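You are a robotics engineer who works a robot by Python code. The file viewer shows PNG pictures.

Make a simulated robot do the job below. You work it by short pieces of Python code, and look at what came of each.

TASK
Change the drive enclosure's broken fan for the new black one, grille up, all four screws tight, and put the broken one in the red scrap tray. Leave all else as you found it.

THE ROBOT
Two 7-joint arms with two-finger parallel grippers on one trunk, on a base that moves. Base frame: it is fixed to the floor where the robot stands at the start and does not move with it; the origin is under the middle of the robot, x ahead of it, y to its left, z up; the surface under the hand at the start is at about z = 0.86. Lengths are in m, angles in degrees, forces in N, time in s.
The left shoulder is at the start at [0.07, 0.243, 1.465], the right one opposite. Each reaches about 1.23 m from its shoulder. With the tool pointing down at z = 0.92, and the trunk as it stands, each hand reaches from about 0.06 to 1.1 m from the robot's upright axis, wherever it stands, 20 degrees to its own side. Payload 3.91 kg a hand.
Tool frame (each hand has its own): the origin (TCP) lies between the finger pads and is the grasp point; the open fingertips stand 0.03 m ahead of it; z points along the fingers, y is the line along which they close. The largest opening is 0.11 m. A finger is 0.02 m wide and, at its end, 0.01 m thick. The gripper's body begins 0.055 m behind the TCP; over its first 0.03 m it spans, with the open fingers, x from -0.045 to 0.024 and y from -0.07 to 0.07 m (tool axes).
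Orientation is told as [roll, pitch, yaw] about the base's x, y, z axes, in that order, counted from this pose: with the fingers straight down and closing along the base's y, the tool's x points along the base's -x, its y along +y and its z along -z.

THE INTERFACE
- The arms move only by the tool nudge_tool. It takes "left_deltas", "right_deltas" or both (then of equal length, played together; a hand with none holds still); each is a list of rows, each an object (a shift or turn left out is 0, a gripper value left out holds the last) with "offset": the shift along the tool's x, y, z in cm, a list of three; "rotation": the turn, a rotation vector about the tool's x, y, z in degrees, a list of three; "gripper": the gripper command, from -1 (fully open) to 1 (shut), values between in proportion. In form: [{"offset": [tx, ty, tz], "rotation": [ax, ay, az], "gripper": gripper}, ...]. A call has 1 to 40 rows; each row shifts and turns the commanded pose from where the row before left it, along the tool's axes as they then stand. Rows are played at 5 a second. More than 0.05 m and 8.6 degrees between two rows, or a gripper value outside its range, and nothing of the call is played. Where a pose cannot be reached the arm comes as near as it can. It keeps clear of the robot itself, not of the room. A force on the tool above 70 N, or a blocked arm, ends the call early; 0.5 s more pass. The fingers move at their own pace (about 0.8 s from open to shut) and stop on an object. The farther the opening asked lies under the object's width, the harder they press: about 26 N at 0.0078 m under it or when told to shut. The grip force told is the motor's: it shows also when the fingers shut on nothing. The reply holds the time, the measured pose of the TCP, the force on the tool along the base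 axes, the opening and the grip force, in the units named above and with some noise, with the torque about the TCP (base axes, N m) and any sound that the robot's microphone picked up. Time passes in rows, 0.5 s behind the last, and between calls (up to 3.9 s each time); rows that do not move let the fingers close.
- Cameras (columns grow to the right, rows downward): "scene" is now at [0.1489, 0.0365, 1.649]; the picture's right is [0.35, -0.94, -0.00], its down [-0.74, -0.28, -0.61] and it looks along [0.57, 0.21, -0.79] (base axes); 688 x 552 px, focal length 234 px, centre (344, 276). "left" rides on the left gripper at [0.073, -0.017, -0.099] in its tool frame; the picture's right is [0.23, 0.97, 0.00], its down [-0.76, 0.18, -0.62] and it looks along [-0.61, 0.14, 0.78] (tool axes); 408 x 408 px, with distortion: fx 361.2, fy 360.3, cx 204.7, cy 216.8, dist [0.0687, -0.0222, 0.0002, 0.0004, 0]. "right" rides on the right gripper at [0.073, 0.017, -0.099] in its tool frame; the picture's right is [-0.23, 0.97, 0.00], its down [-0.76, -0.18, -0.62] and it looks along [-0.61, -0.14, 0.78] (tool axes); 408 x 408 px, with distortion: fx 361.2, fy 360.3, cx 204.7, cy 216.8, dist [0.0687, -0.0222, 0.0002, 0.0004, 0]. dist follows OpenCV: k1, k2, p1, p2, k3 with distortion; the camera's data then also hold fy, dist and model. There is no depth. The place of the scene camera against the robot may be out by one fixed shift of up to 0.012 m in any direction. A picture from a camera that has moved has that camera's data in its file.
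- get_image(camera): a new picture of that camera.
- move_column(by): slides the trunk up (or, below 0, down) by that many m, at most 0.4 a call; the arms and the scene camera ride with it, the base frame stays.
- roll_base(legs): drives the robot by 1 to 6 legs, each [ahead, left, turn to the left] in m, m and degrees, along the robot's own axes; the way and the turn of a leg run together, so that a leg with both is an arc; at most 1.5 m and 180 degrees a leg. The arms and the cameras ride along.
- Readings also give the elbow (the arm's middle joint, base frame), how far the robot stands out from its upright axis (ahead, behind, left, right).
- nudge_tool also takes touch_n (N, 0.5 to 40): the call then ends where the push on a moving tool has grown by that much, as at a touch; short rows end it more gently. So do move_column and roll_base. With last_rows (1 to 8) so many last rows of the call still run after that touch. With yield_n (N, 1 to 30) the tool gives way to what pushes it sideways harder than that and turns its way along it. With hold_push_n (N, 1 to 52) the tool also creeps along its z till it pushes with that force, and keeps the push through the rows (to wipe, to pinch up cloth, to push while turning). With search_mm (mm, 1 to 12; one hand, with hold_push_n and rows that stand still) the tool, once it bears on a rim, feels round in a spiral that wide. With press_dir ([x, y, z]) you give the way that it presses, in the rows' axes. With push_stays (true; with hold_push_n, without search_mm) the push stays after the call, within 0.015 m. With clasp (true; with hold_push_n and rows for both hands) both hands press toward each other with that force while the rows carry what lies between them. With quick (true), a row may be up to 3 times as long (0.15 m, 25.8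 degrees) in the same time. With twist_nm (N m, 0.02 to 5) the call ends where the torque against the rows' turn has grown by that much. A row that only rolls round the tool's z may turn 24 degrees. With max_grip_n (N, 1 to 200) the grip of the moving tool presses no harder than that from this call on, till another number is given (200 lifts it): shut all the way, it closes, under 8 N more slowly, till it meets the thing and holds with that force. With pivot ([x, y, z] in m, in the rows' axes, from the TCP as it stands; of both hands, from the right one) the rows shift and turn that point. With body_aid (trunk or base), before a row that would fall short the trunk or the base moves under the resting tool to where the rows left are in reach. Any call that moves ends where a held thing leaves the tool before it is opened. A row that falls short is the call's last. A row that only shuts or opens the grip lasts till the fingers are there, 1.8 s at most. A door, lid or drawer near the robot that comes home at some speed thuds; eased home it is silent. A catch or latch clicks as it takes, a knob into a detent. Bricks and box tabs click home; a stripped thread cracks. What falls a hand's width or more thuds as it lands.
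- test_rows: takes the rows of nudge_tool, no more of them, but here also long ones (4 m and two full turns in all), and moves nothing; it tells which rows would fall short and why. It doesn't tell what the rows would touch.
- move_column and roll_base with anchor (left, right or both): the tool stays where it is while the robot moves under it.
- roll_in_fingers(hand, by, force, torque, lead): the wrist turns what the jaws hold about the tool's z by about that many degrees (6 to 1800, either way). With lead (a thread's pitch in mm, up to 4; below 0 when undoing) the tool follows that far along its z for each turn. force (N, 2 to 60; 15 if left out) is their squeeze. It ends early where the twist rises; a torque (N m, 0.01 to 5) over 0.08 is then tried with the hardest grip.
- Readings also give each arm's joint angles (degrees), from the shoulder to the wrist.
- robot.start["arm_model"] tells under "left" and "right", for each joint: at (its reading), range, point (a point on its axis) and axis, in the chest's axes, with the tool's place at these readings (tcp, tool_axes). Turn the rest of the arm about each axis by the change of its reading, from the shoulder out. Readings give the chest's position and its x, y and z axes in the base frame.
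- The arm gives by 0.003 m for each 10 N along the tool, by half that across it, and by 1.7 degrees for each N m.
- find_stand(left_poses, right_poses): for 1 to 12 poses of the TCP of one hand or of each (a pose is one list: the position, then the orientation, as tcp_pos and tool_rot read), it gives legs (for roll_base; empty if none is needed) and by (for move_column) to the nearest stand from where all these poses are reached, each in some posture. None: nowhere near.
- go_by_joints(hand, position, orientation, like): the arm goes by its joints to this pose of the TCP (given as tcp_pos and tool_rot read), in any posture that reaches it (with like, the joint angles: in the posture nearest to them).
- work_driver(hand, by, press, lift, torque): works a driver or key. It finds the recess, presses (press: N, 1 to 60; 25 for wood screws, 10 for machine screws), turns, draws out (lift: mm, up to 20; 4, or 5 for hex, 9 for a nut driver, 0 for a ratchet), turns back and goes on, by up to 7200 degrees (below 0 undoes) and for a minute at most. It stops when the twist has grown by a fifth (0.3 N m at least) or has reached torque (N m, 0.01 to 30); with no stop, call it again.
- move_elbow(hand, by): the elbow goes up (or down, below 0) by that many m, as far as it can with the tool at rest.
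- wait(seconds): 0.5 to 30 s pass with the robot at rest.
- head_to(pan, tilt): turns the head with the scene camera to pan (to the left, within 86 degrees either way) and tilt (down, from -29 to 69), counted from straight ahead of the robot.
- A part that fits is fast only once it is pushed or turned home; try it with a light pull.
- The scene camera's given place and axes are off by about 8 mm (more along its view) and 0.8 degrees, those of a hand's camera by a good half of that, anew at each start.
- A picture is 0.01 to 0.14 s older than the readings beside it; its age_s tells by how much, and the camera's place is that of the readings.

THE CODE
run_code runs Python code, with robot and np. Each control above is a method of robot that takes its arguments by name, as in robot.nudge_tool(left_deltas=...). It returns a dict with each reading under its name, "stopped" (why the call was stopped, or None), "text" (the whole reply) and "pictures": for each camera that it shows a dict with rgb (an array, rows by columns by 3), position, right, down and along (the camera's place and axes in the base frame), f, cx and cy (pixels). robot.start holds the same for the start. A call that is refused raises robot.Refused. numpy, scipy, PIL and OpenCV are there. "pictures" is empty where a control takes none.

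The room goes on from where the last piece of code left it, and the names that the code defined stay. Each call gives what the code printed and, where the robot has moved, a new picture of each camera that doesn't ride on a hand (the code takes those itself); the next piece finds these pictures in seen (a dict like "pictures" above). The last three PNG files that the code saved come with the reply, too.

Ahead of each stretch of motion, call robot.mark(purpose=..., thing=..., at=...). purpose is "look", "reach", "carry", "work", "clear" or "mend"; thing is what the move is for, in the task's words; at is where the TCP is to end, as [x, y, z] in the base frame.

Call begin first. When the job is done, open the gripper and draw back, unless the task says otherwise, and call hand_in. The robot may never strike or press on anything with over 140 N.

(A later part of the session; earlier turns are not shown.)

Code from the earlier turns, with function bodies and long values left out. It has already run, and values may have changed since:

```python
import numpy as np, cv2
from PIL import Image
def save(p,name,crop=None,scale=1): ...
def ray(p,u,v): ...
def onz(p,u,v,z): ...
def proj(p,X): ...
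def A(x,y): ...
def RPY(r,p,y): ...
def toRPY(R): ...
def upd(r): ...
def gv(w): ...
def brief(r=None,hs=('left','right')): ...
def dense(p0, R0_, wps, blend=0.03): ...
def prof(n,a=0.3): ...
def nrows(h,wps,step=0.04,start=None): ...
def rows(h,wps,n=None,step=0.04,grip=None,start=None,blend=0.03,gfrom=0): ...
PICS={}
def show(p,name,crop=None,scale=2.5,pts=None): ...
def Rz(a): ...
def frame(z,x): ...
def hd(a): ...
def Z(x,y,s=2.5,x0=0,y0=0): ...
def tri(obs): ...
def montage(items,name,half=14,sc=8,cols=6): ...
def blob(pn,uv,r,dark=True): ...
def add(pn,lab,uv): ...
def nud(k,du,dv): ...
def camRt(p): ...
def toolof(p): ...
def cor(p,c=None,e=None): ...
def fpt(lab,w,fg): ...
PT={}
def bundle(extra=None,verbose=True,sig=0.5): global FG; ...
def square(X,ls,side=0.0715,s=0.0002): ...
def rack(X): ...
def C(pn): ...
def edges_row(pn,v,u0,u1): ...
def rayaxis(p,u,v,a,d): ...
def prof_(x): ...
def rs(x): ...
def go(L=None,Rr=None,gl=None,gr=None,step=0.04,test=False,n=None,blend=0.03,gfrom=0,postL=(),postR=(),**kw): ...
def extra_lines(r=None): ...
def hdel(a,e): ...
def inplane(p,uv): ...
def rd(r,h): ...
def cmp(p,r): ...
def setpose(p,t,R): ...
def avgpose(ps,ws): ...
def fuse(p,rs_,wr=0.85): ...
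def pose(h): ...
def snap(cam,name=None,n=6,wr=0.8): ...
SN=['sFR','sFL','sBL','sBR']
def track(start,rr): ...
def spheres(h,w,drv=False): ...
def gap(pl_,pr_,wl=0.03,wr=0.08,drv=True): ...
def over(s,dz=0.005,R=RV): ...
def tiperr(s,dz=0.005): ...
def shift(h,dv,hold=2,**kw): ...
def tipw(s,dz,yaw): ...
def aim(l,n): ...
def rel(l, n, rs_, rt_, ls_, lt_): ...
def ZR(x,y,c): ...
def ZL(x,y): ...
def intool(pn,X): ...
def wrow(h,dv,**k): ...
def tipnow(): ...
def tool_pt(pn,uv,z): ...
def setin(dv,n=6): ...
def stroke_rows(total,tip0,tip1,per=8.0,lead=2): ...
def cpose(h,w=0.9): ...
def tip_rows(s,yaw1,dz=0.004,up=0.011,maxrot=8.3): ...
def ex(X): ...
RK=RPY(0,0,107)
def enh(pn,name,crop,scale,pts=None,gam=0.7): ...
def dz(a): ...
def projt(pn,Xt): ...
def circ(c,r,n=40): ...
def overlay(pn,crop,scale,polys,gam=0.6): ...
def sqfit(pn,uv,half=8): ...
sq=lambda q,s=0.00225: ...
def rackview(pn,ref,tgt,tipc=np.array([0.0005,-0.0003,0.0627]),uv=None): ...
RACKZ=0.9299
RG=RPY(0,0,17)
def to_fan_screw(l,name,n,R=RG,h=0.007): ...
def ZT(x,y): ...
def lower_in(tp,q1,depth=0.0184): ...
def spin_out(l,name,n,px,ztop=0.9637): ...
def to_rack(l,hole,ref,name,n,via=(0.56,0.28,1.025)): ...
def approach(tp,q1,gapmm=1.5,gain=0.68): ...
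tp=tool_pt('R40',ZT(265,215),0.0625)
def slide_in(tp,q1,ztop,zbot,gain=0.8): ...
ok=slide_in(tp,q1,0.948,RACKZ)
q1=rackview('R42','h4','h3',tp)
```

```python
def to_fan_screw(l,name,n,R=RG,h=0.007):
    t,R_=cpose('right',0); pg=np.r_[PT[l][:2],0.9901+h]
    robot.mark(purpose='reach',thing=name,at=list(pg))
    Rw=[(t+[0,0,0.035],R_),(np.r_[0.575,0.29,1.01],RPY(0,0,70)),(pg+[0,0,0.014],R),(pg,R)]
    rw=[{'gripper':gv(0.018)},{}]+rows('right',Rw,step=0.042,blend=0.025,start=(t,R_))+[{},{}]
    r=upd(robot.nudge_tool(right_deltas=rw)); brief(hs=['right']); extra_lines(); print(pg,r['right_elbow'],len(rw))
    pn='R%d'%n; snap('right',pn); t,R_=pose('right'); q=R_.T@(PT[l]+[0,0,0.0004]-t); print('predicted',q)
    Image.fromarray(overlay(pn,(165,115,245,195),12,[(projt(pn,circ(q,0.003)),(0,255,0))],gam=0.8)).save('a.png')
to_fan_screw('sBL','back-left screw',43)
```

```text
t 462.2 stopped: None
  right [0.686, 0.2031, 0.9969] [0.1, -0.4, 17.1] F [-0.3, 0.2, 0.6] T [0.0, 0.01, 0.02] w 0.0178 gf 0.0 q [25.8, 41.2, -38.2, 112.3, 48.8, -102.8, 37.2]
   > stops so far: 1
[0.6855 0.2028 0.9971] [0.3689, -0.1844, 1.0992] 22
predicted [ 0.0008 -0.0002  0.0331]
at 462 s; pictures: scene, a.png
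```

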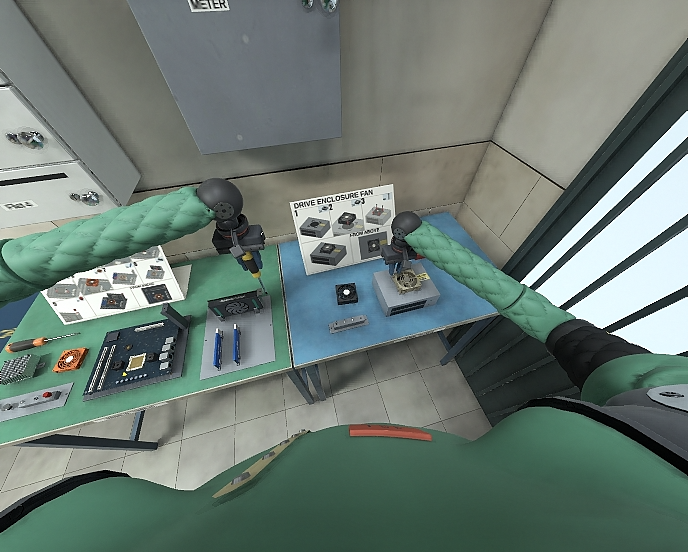

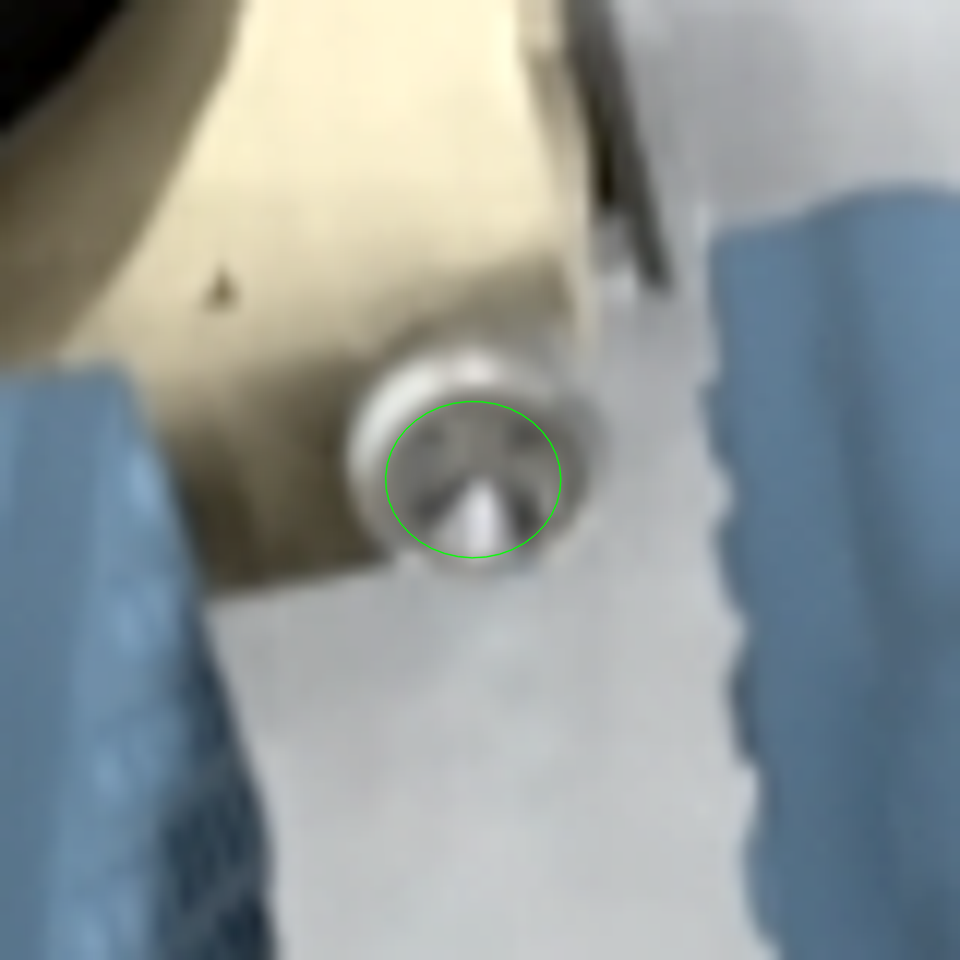

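```python
spin_out('sBL','back-left screw',43,(476,482))
```

```text
seen [ 0.0006 -0.0001  0.0334]
t 463.3 stopped: None
  right [0.686, 0.2037, 0.9913] [0.3, 0.2, 17.2] F [-0.9, 0.1, 0.6] T [0.01, -0.03, 0.0] w 0.0137 gf 0.1 q [25.7, 41.0, -38.3, 111.7, 48.9, -102.7, 37.0]
   > stops so far: 1
t 531.4 stopped: None
  right [0.6849, 0.2029, 0.9932] [-0.7, -0.9, -141.8] F [-0.2, 0.5, 0.3] T [0.03, 0.0, 0.01] w 0.0146 gf 0.0 q [49.2, 52.5, -70.5, 111.8, 63.3, -86.0, -152.2]
   > stops so far: 1
   > fingers rolled: -1100.0
   > strokes: 7
t 558.1 stopped: it has come off its thread and is still held
  right [0.6851, 0.2032, 0.9987] [-0.5, -1.0, -141.7] F [1.3, -0.2, 0.6] T [0.04, 0.04, -0.02] w 0.0078 gf 20.0 q [49.4, 52.6, -70.2, 112.2, 63.6, -86.7, -152.2]
   > stops so far: 1
   > fingers rolled: -360.0
   > strokes: 3
   > stopped: it has come off its thread and is still held
at 558 s; pictures: scene, a.png
```

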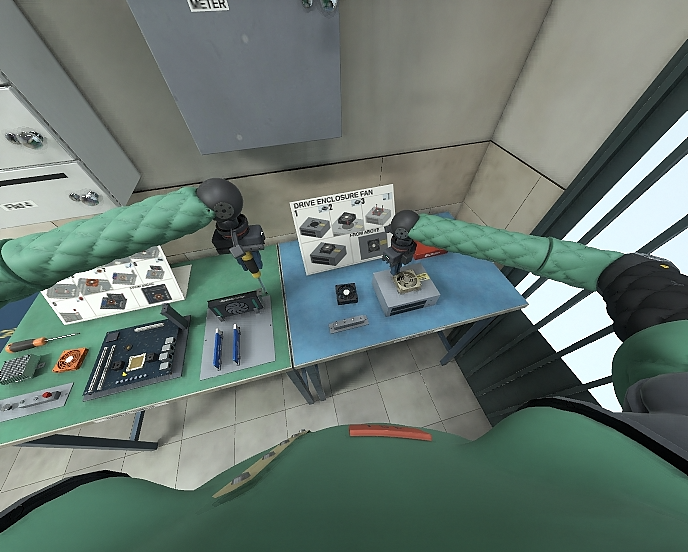

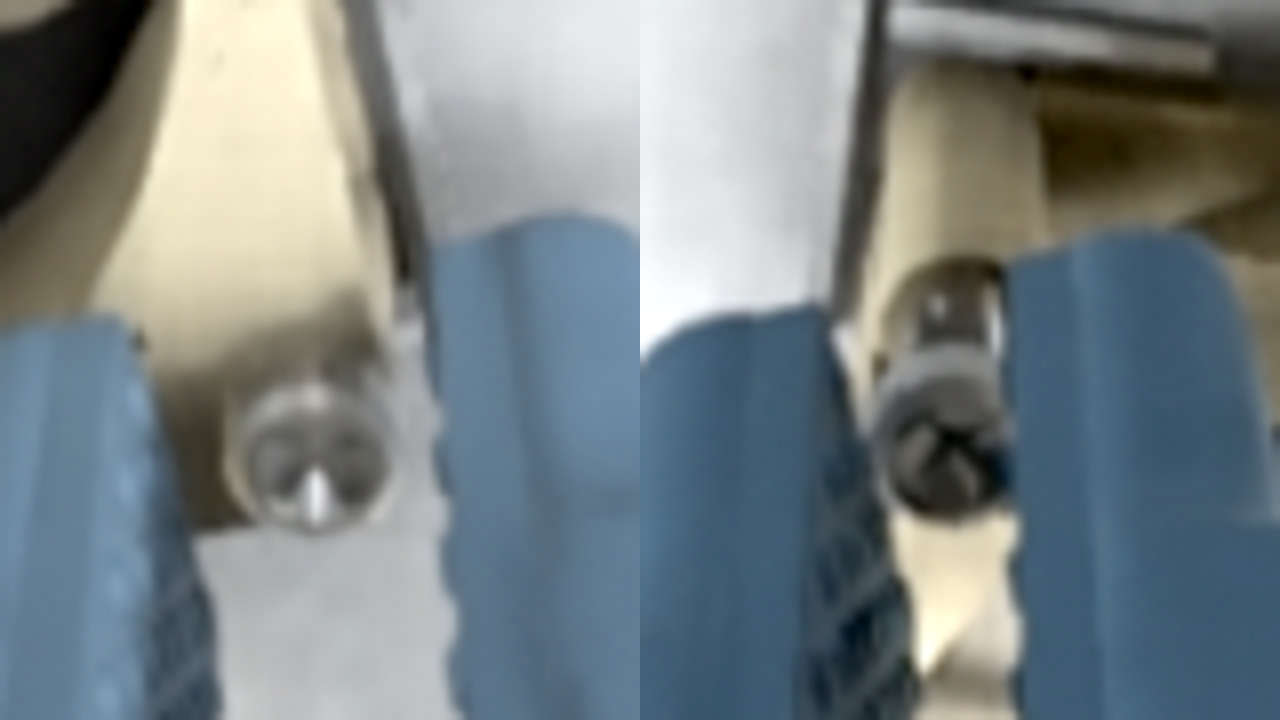

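```python
to_rack('sBL','h4',None,'back-left screw',44,via=(0.575,0.275,1.025))
t,R=pose('right'); print(R.T@(PT['h4']-t))
Image.fromarray(np.hstack([overlay(pn,(140,0,250,180),6,[],gam=0.7) for pn in ('R41','R44')])).save('a.png')
```

```text
t 564.0 stopped: None
  right [0.5374, 0.3234, 0.9535] [-0.1, 0.1, 107.2] F [0.0, 0.9, 0.5] T [-0.02, 0.0, -0.01] w 0.0078 gf 20.1 q [30.9, 39.5, -61.6, 121.9, 45.6, -98.4, -29.9]
   > stops so far: 1
[0.5379 0.3238 0.9525] 29
[-0.0003 -0.0004  0.0677]
at 564 s; pictures: scene, a.png
```

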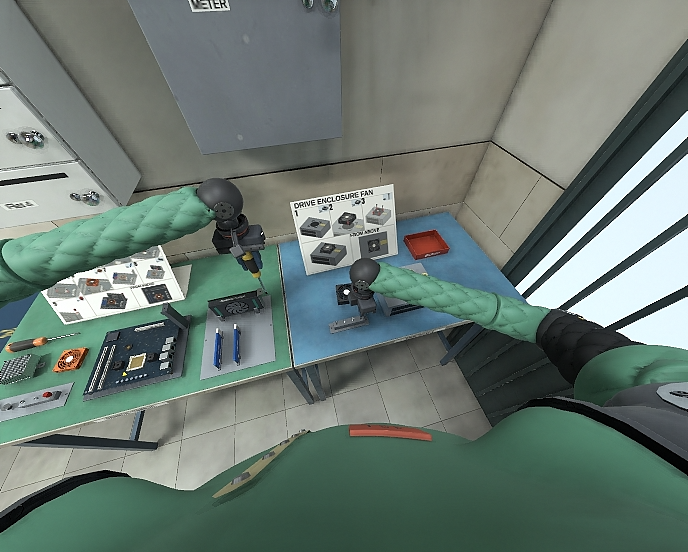

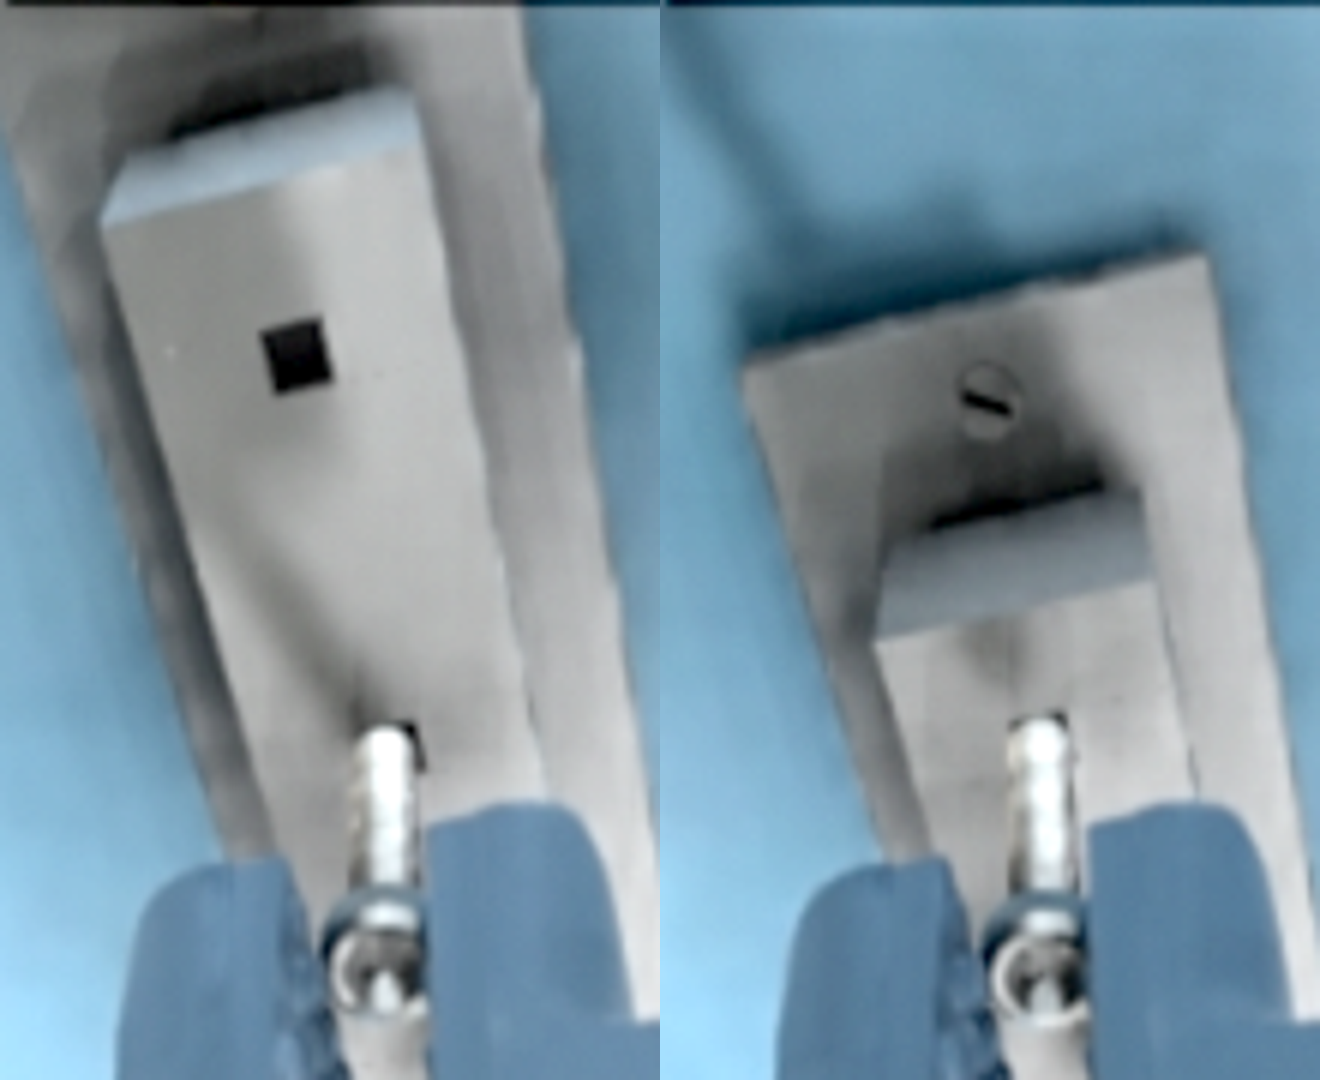

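```python
def Z6(x,y): return Z(x,y,6,140,0)
def w41(px): t,R=toolof(PICS['R41']); return t+R@tool_pt('R41',Z6(*px),t[2]-0.8857)
off4=w41((297,357))-(w41((100,226))+w41((421,140)))/2; print(off4,np.linalg.norm(w41((100,226))-w41((421,140))))
def h4view(pn,c1,c2,tipc):
    t,R=toolof(PICS[pn]); zt=t[2]-0.8857; a,b=tool_pt(pn,c1,zt),tool_pt(pn,c2,zt); q1=(a+b)/2+R.T@off4; print(np.linalg.norm(a-b),q1)
    ax=R.T@(PT['h1']-PT['h2']); ax/=np.linalg.norm(ax); ay=np.cross([0,0,1],ax)
    sq=np.array([q1+0.00225*(a*ax+b*ay) for a,b in ((1,1),(1,-1),(-1,-1),(-1,1),(1,1))])
    pol=[(projt(pn,sq),(255,0,0)),(projt(pn,circ(tipc,0.002)),(0,255,0))]
    Image.fromarray(np.hstack([overlay(pn,(185,110,225,175),14,pol),overlay(pn,(185,110,225,175),14,[])])).save('a.png'); return q1
q1=h4view('R44',Z6(213,643),Z6(496,579),np.array([0.0012,-0.0005,0.0625]))
```

```text
[-0.003   0.0106 -0.0001] 0.022239972908966704
0.022693700203903527 [-0.0009 -0.001   0.0677]
at 564 s; pictures: a.png
```

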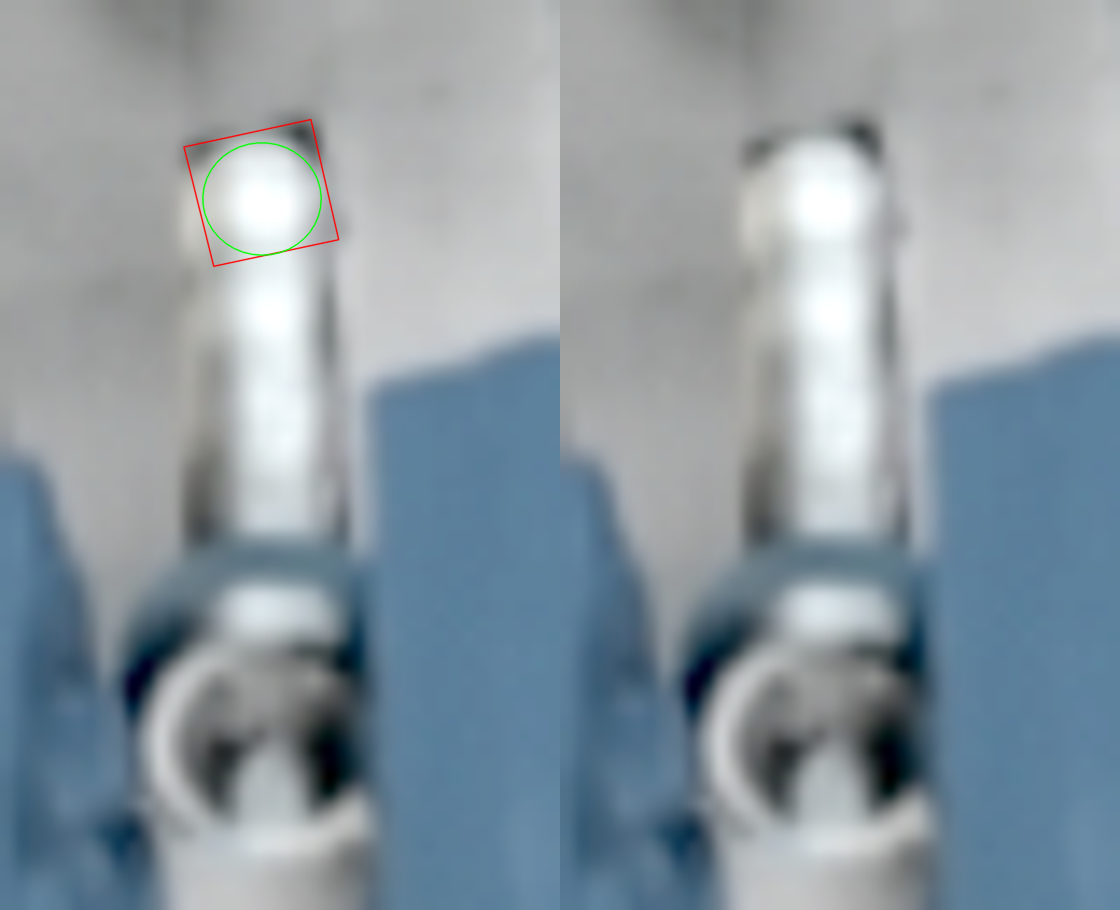

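```python
tp=tool_pt('R44',ZT(257,197),0.0622); print(tp)
approach(tp,q1,gapmm=2.0)
snap('right','R45')
def track_px(pa,pb,uv,half=7,rng=10):
    A_=PICS[pa]['rgb'].astype(np.float32).mean(2); B_=PICS[pb]['rgb'].astype(np.float32).mean(2)
    T=cv2.getRectSubPix(A_,(2*half+1,2*half+1),tuple(map(float,uv))); S_=cv2.getRectSubPix(B_,(2*(half+rng)+1,2*(half+rng)+1),tuple(map(float,uv)))
    m=cv2.matchTemplate(S_,T,cv2.TM_CCOEFF_NORMED); j,i=np.unravel_index(m[1:-1,1:-1].argmax(),(2*rng-1,2*rng-1)); j+=1;i+=1
    f=lambda a,b,c:(a-c)/(2*(a-2*b+c))
    return np.array(uv)+[i-rng+f(*m[j,i-1:i+2]),j-rng+f(*m[j-1:j+2,i])]
c1=track_px('R44','R45',Z6(213,643)); c2=track_px('R44','R45',Z6(496,579)); print(c1,c2)
q1=h4view('R45',c1,c2,tp)
```

```text
[ 0.0014 -0.0006  0.0622]
t 564.7 stopped: None
  right [0.5378, 0.3249, 0.9503] [-0.1, 0.1, 107.2] F [-0.1, 0.0, -0.3] T [0.03, 0.01, -0.01] w 0.0078 gf 20.1 q [30.8, 39.4, -61.7, 121.6, 45.4, -98.2, -30.0]
[174.608  107.1675] [222.8755  95.7964]
0.022868661287993638 [ 0.0002 -0.0007  0.0648]
at 565 s; pictures: scene, a.png
```

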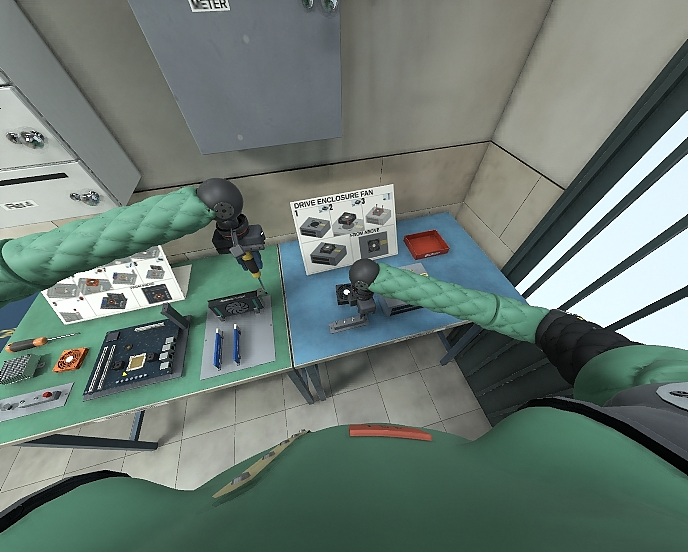

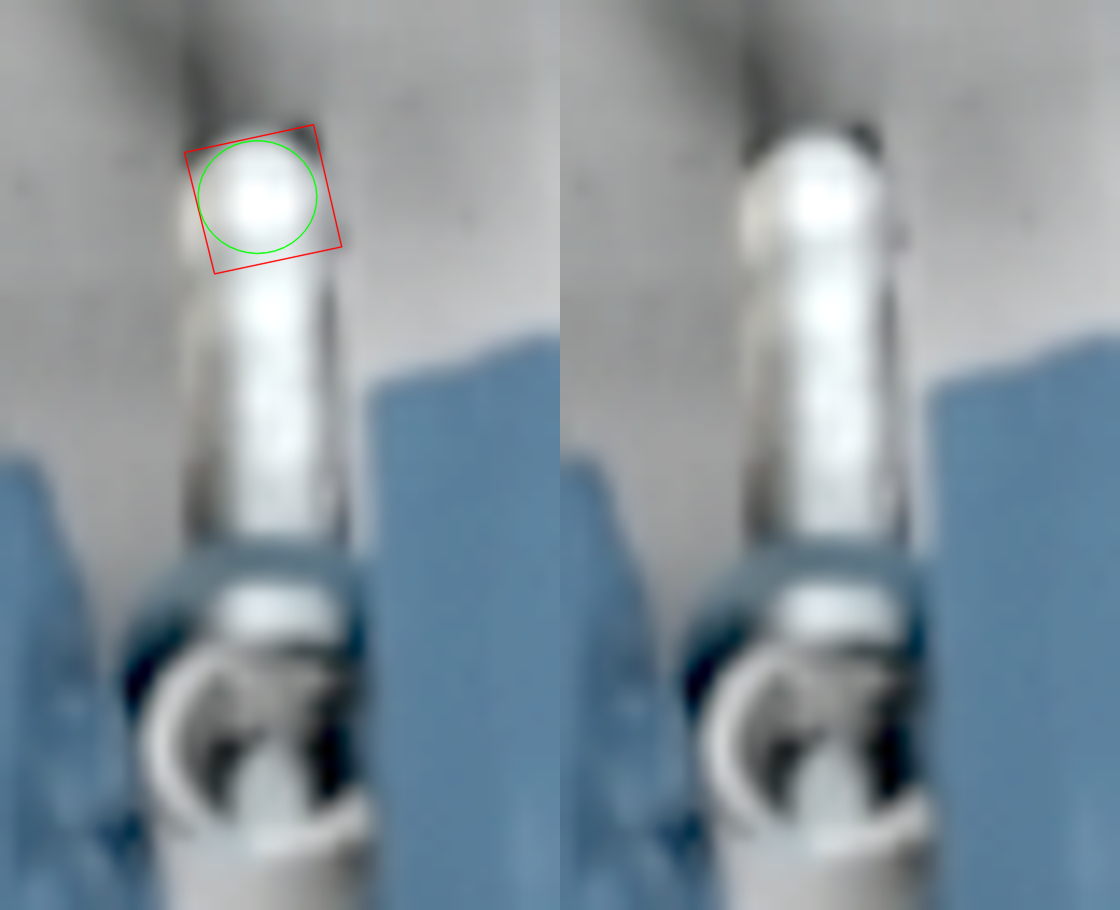

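```python
d_=(q1-tp)*100
rw=[{'offset':[d_[0]*0.55,d_[1]*0.5,0.08]},{'offset':[d_[0]*0.45,d_[1]*0.5,0.08]}]+[dz(0.9)]*4+[dz(3)]*4+[dz(1.3)]*6
r=upd(robot.nudge_tool(right_deltas=rw,touch_n=3)); brief(hs=['right']); extra_lines()
snap('right','R46'); c1=track_px('R45','R46',c1,rng=20); c2=track_px('R45','R46',c2,rng=20); q1=h4view('R46',c1,c2,tp)
```

```text
t 568.2 stopped: stopped in row 15 (right hand): the force on the tool changed by as much as was asked; the commanded pose now lies on the row's line, as far along as the tool got
  right [0.5379, 0.3265, 0.931] [-0.1, 0.2, 107.2] F [-0.3, -0.9, -0.7] T [-0.02, -0.06, 0.03] w 0.0078 gf 20.6 q [30.1, 39.1, -62.5, 120.0, 44.1, -96.6, -30.6]
   > stops so far: 1
   > stopped in row 15 (right hand): the force on the tool changed by as much as was asked; the commanded pose now lies on the row's line, as far along as the tool got
0.02140422489146014 [ 0.0052 -0.0009  0.0451]
at 568 s; pictures: scene, a.png
```

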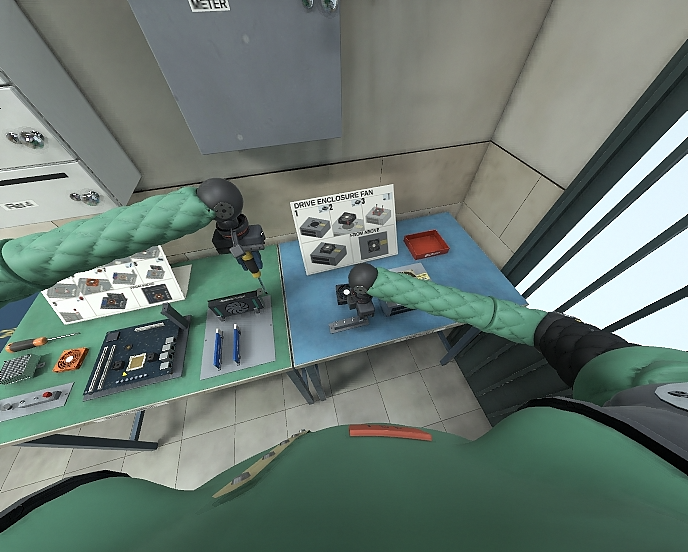

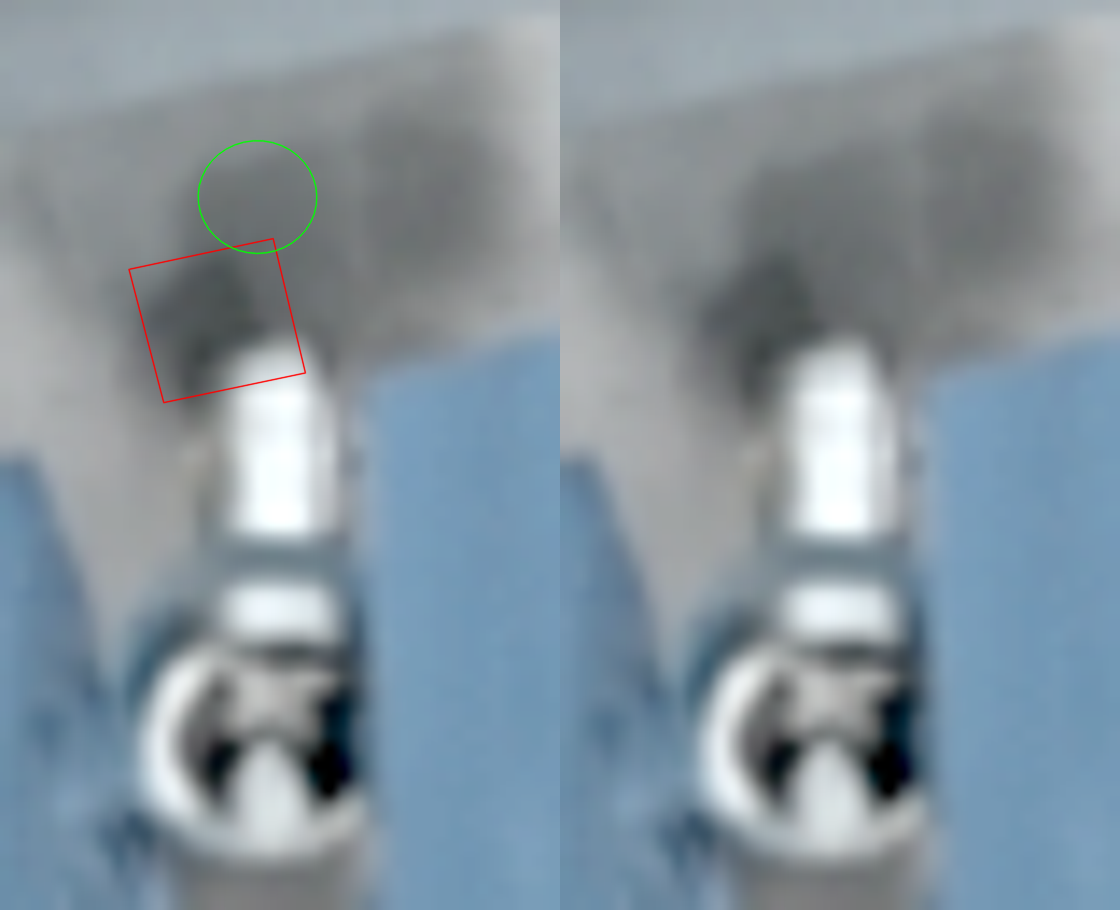

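```python
print('tray FL bot',tri([(C('L6'),*Z(219,499)),(C('R1'),*Z(407,616))]),onz(C('L9'),*Z(1007,383),0.86))
print('tray FL top',tri([(C('L6'),*Z(200,538)),(C('R1'),*Z(397,678))]))
print('tray FR bot',onz(C('R1'),*Z(52,672),0.86),onz(C('R0'),*Z(652,96,2),0.86),onz(C('L9'),*Z(983,630),0.86))
print('tray FR top',tri([(C('R0'),*Z(683,120,2)),(C('R1'),*Z(20,741))]))
FC=np.mean([PT[l] for l in SN],0); v_=PT['sBL']+PT['sBR']-PT['sFL']-PT['sFR']; YE=np.degrees(np.arctan2(v_[1],v_[0])); print(FC,YE)
RE=RPY(0,0,YE)
t,R_=pose('right'); pg=np.r_[FC[:2],1.005]
robot.mark(purpose='reach',thing='broken fan',at=[FC[0],FC[1],0.969])
Rw=[(t+[0,0,0.035],R_),(np.r_[0.575,0.28,1.015],RPY(0,0,70)),(pg+[0,0,0.012],RE),(pg,RE)]
rw=rows('right',Rw,step=0.042,blend=0.025)
for x in rw[4:]: x['gripper']=gv(0.1)
r=upd(robot.nudge_tool(right_deltas=[{'gripper':gv(0.018)},{}]+rw+[{}])); brief(hs=['right']); extra_lines(); print(pg)
snap('right','R47'); show(PICS['R47'],'r.png',pts=proj(C('R47'),[np.r_[PT[l][:2],0.9602] for l in SN]))
```

```text
tray FL bot (array([0.8484, 0.0789, 0.8583]), [0.2, 0.2]) [0.8482 0.0806 0.86  ]
tray FL top (array([0.8458, 0.0788, 0.8954]), [0.1, 0.1])
tray FR bot [ 0.8917 -0.0736  0.86  ] [ 0.8916 -0.071   0.86  ] [ 0.8932 -0.0695  0.86  ]
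tray FR top (array([ 0.8901, -0.0704,  0.8984]), [0.1, 0.1])
[0.6618 0.1582 0.9633] 16.91321542738074
t 572.8 stopped: None
  right [0.6609, 0.1563, 1.0048] [0.2, 0.2, 16.7] F [-0.2, 0.0, 0.5] T [0.0, -0.02, 0.03] w 0.1 gf 0.0 q [22.4, 46.8, -35.8, 116.2, 51.9, -101.4, 37.4]
   > stops so far: 1
[0.6618 0.1582 1.005 ]
at 573 s; pictures: scene, r.png
```

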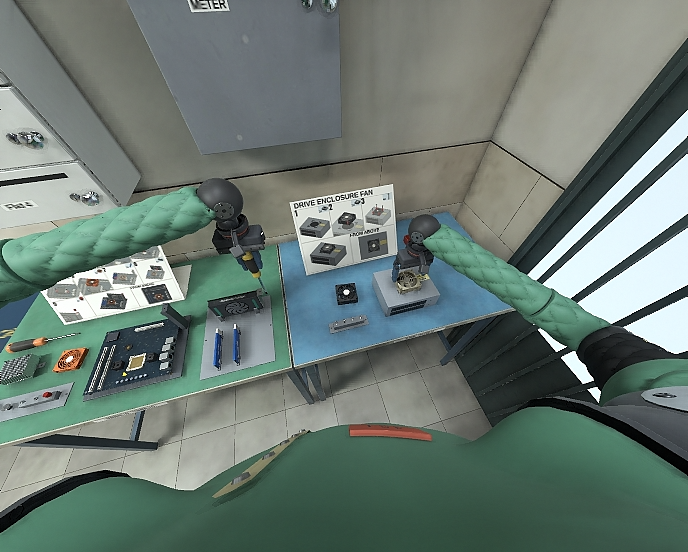

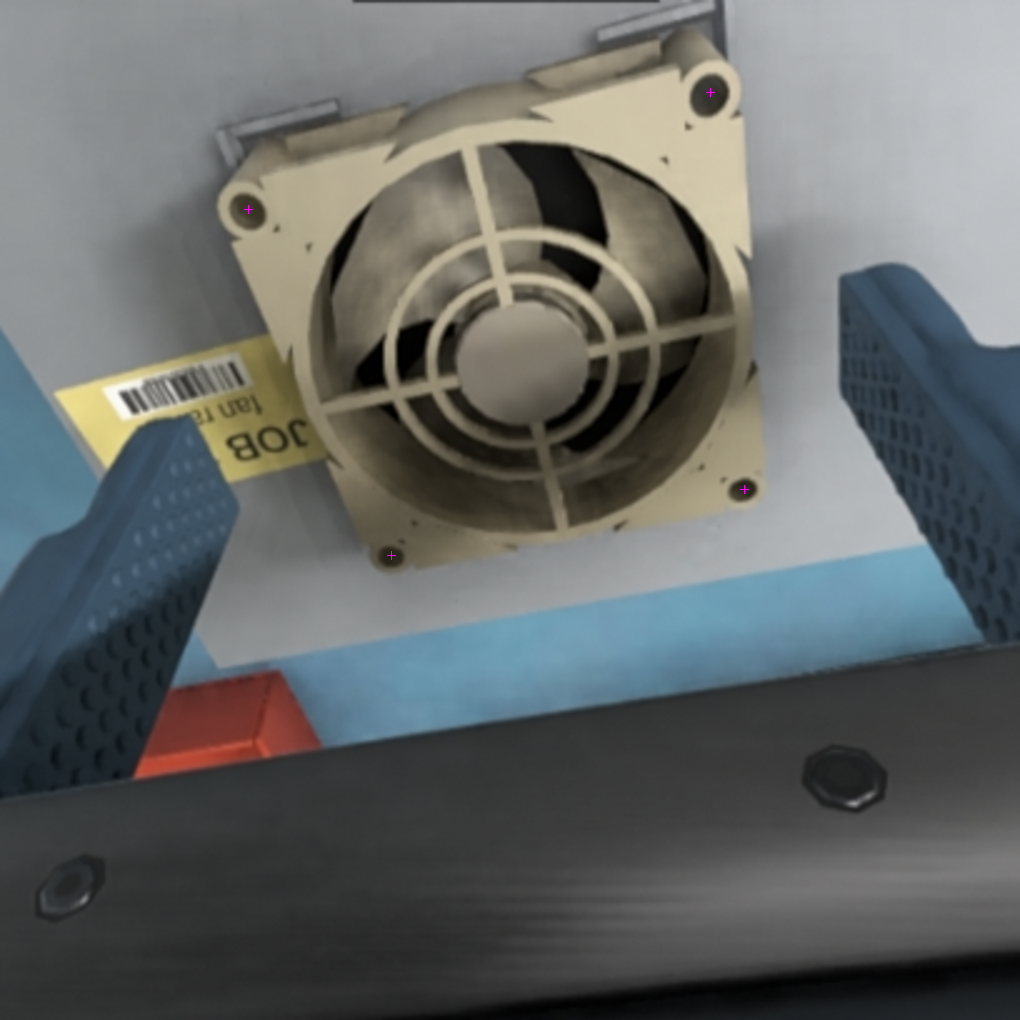

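```python
TRAY=np.array([0.928,0.022]); pg=np.r_[FC[:2],0.970]
print(go(Rr=[(pg,RE),(pg+[0,0,0.03],RE),(np.r_[TRAY,0.97],RE),(np.r_[TRAY,0.895],RE)],test=True)['text'])
r=go(Rr=[(pg,RE)],n=4,postR=[{'gripper':1},{}]); brief(hs=['right']); extra_lines()
snap('right','R48'); show(PICS['R48'],'r.png')
```

```text
every row is in reach
t 575.3 stopped: None
  right [0.6629, 0.1585, 0.9678] [0.4, 0.0, 17.4] F [0.1, 1.5, 0.7] T [0.02, -0.03, 0.08] w 0.079 gf 25.6 q [21.1, 46.1, -37.1, 113.8, 49.6, -98.2, 35.7]
   > stops so far: 1
at 575 s; pictures: scene, r.png
```

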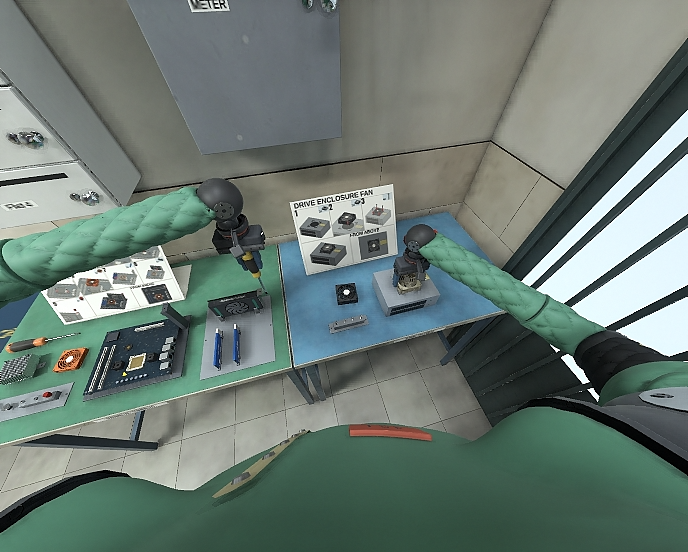

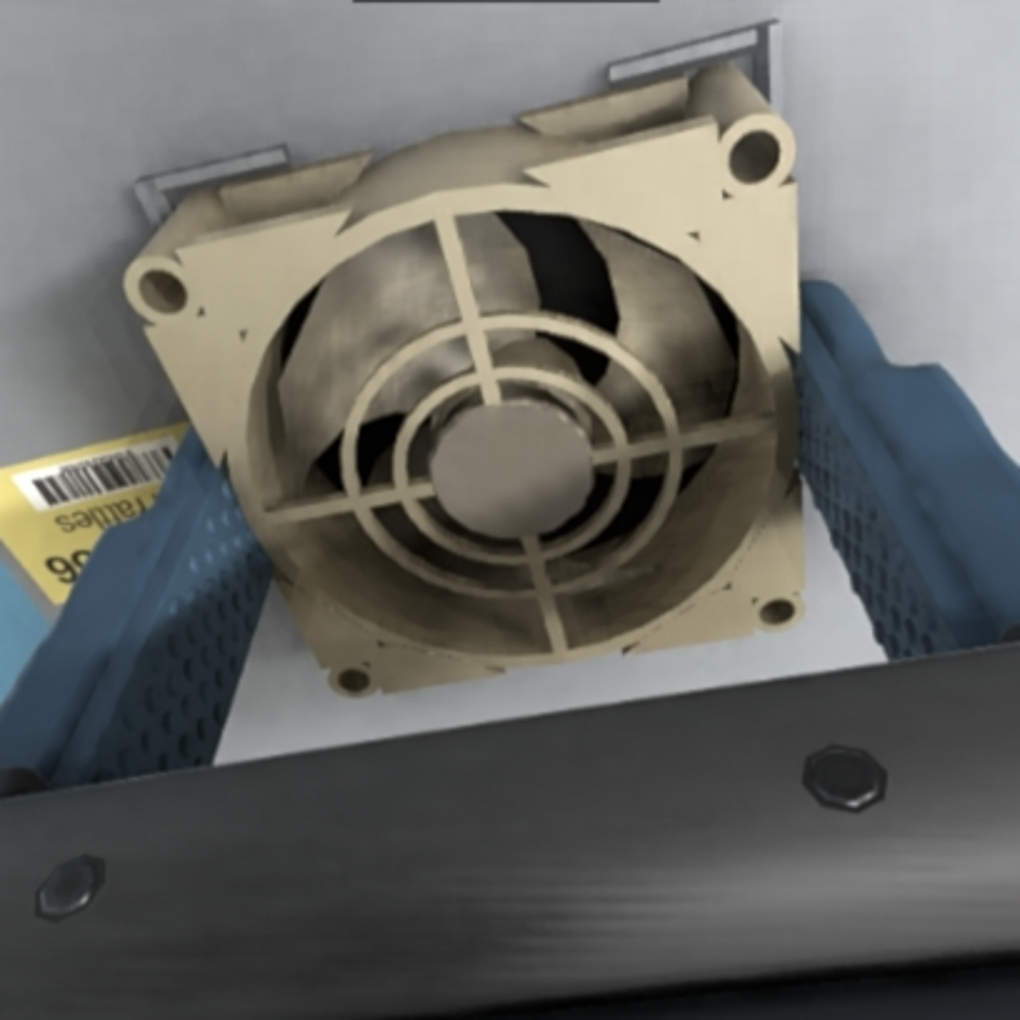

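```python
GRIP_OLD=pose('right')
robot.mark(purpose='carry',thing='broken fan, to the red scrap tray',at=[TRAY[0],TRAY[1],0.896])
r=upd(robot.nudge_tool(right_deltas=[dz(-3),dz(-5),dz(-5)],touch_n=8)); brief(hs=['right']); extra_lines()
if not r['stopped']:
    t,R=pose('right')
    r=go(Rr=[(t+[0.005,0,0.018],RE),(np.r_[TRAY,0.985],RE),(np.r_[TRAY,0.945],RE)],step=0.035,blend=0.02); brief(hs=['right']); extra_lines(); print(r['right_elbow'])
snap('right','R49'); show(PICS['R49'],'r.png')
ps=snap('scene','S49'); show(ps,'a.png',(320,200,480,340),6)
```

```text
t 576.5 stopped: None
  right [0.6618, 0.1571, 0.9821] [0.4, 0.0, 17.1] F [0.3, 0.0, -0.7] T [-0.02, -0.04, 0.0] w 0.079 gf 25.9 q [21.5, 46.4, -36.7, 114.8, 50.3, -99.4, 36.4]
   > stops so far: 1
t 580.4 stopped: None
  right [0.9278, 0.0233, 0.9466] [-0.2, -0.3, 16.7] F [-0.3, -1.2, -0.5] T [0.02, 0.02, -0.01] w 0.079 gf 25.7 q [39.9, 40.3, -37.9, 73.1, 51.3, -90.6, 8.3]
   > stops so far: 1
[0.4504, -0.1631, 1.1565]
at 580 s; pictures: scene, r.png, a.png
```

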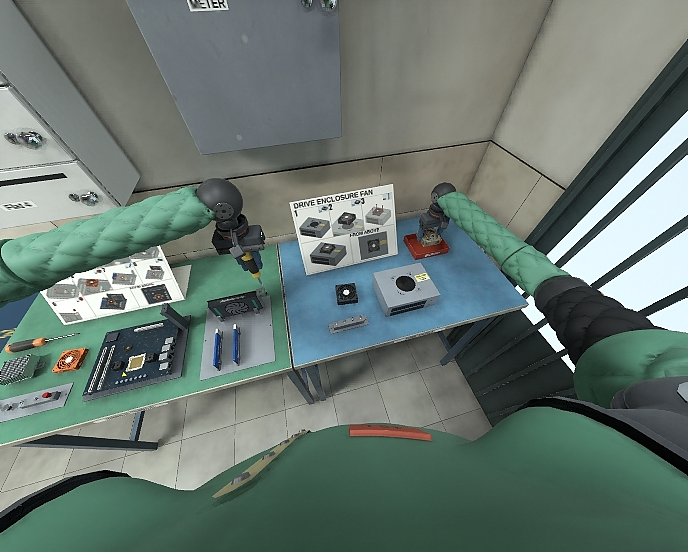

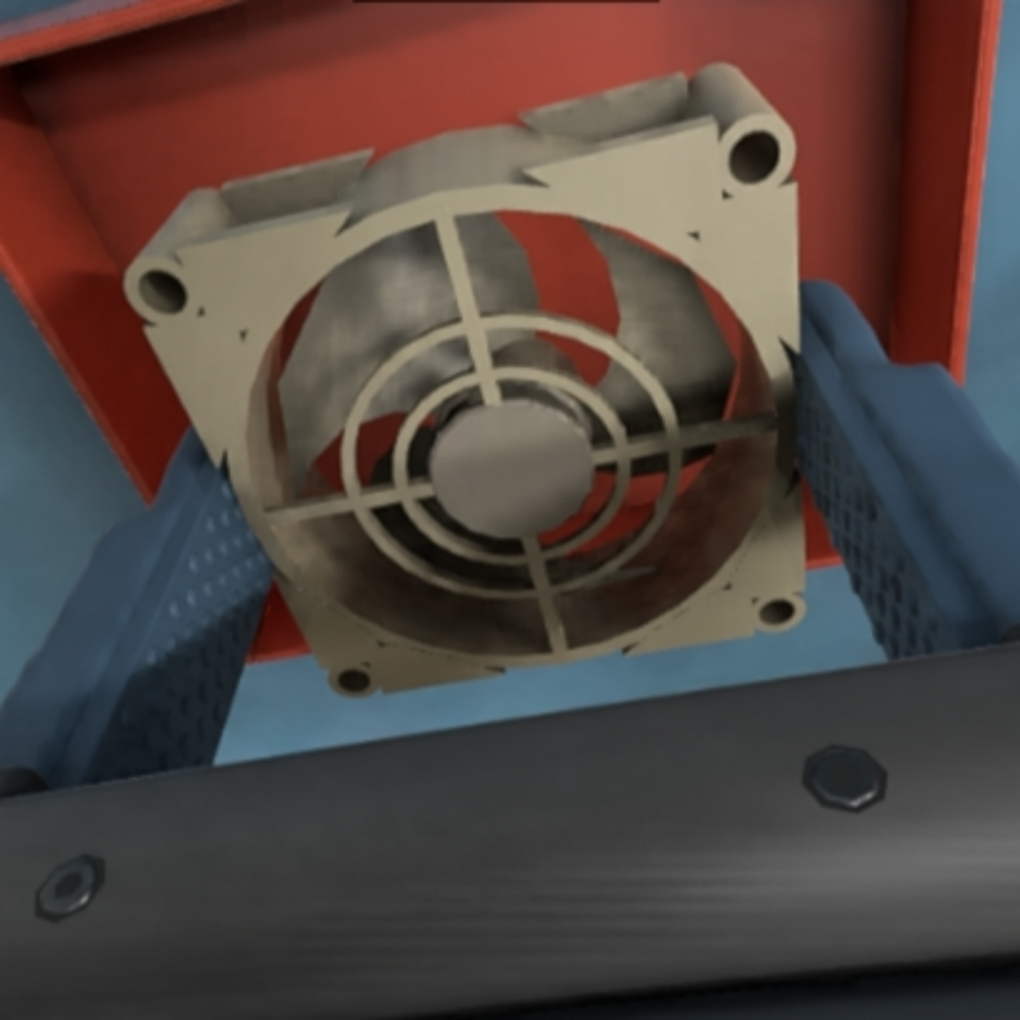

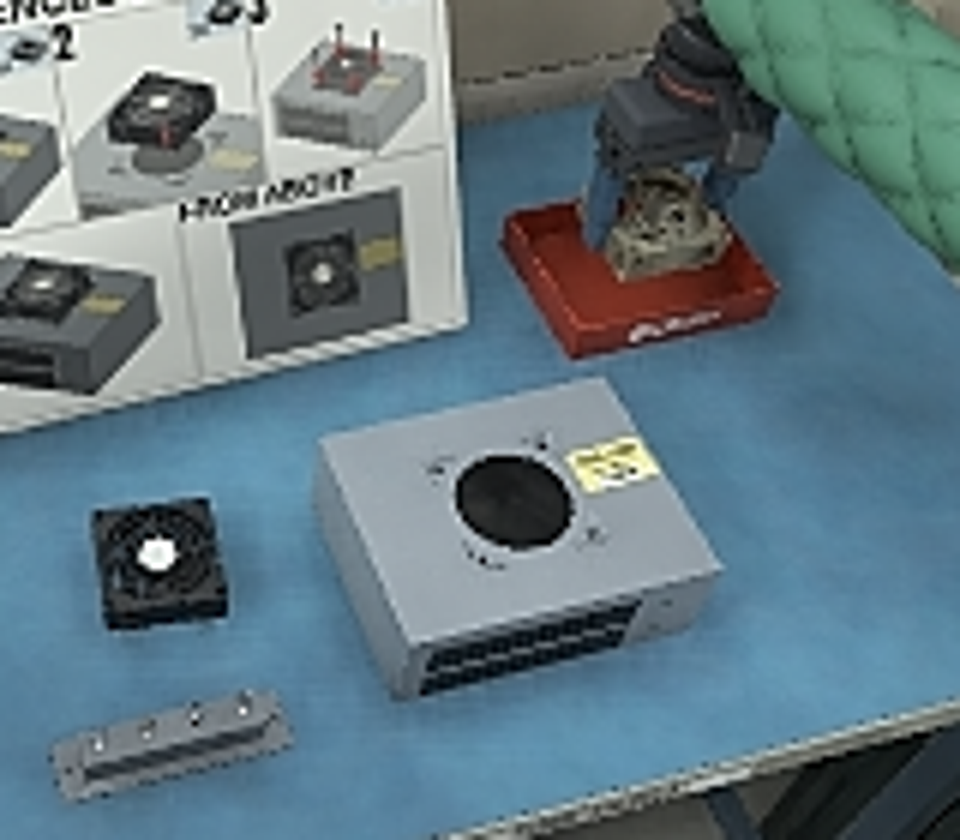

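```python
t,R=pose('right')
W={n:tool_pt('R49',Z(*px),t[2]-0.896) for n,px in dict(front=(120,32),left=(965,300),right=(80,380),back1=(270,660),back2=(830,566)).items()}; print(W)
cx=(W['front'][0]+W['back1'][0])/2; cy=(W['left'][1]+W['right'][1])/2; print(cx,cy)
if abs(cx)<0.012 and abs(cy)<0.01:
    rw=[{'offset':[cx*50,cy*50,1.0]},{'offset':[cx*50,cy*50,1.5]},dz(12)]+[dz(4)]*2+[dz(2)]*6
    r=upd(robot.nudge_tool(right_deltas=rw,touch_n=4)); brief(hs=['right']); extra_lines()
    snap('right','R50'); show(PICS['R50'],'r.png',scale=2)
```

```text
{'front': array([ 0.0594, -0.0442,  0.0506]), 'left': array([-0.0101,  0.0774,  0.0506]), 'right': array([ 0.0102, -0.0788,  0.0506]), 'back1': array([-0.0661, -0.0737,  0.0506]), 'back2': array([-0.0661,  0.0546,  0.0506])}
-0.003357436389403088 -0.0007208146661367432
t 584.0 stopped: stopped in row 11 (right hand): the force on the tool changed by as much as was asked; the commanded pose now lies on the row's line, as far along as the tool got
  right [0.9323, 0.0243, 0.8956] [-0.1, -0.2, 16.7] F [1.6, 1.1, -0.1] T [0.04, 0.01, -0.03] w 0.079 gf 26.0 q [39.2, 38.0, -38.6, 67.9, 49.9, -86.6, 6.2]
   > stops so far: 1
   > stopped in row 11 (right hand): the force on the tool changed by as much as was asked; the commanded pose now lies on the row's line, as far along as the tool got
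at 584 s; pictures: scene, r.png
```

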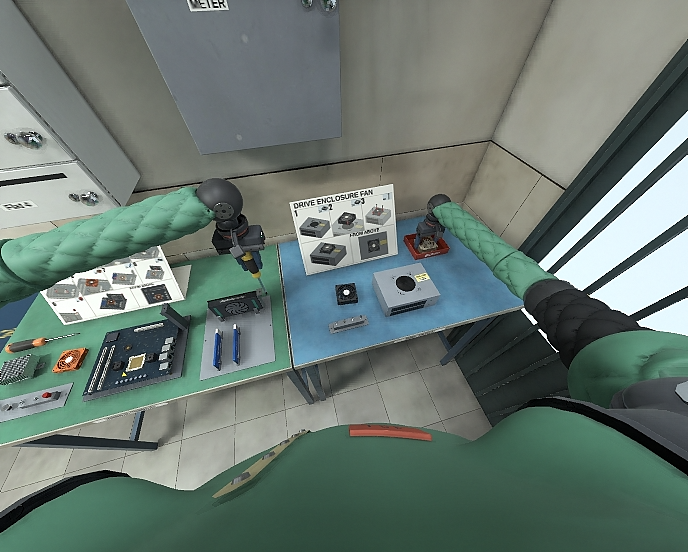

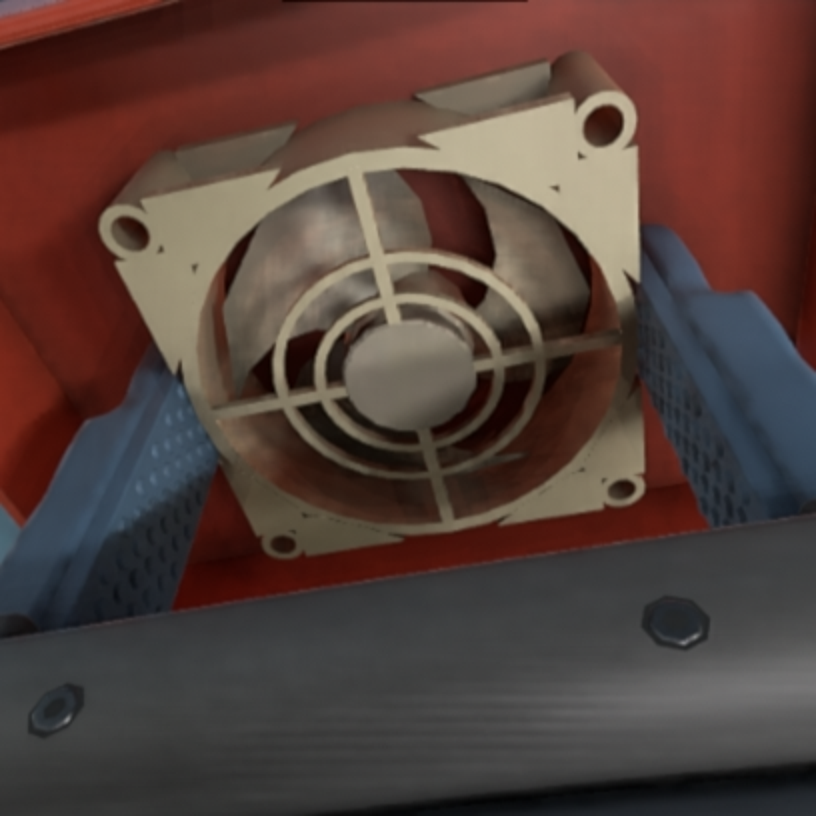

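```python
t,R=pose('right'); NC=np.mean([PT[l] for l in ('n1','n2','n3','n4')],0); v_=PT['n2']+PT['n3']-PT['n1']-PT['n4']; YN=np.degrees(np.arctan2(v_[1],v_[0])); print(NC,YN)
robot.mark(purpose='clear',thing='broken fan',at=[t[0],t[1],0.99])
r=upd(robot.nudge_tool(right_deltas=[{'gripper':gv(0.1)}]))
robot.mark(purpose='reach',thing='new black fan',at=[NC[0],NC[1],0.894])
r=go(Rr=[(t+[0,0,0.085],RE),(np.r_[0.80,0.05,1.01],RE),(np.r_[0.655,0.165,1.02],RE)],step=0.04,blend=0.03); brief(hs=['right']); extra_lines(); print(r['right_elbow'])
snap('right','R51'); show(PICS['R51'],'r.png',pts=proj(C('R51'),[np.r_[PT[l][:2],0.9351] for l in SN]))
```

```text
[0.6499 0.3791 0.8855] 9.99143231994338
t 588.4 stopped: None
  right [0.6548, 0.1653, 1.017] [-0.5, -0.3, 16.9] F [-0.1, -0.7, 0.4] T [0.02, -0.01, 0.02] w 0.1002 gf 0.2 q [23.3, 46.5, -36.3, 117.9, 51.5, -102.9, 38.9]
   > stops so far: 1
[0.3429, -0.2255, 1.1233]
at 588 s; pictures: scene, r.png
```

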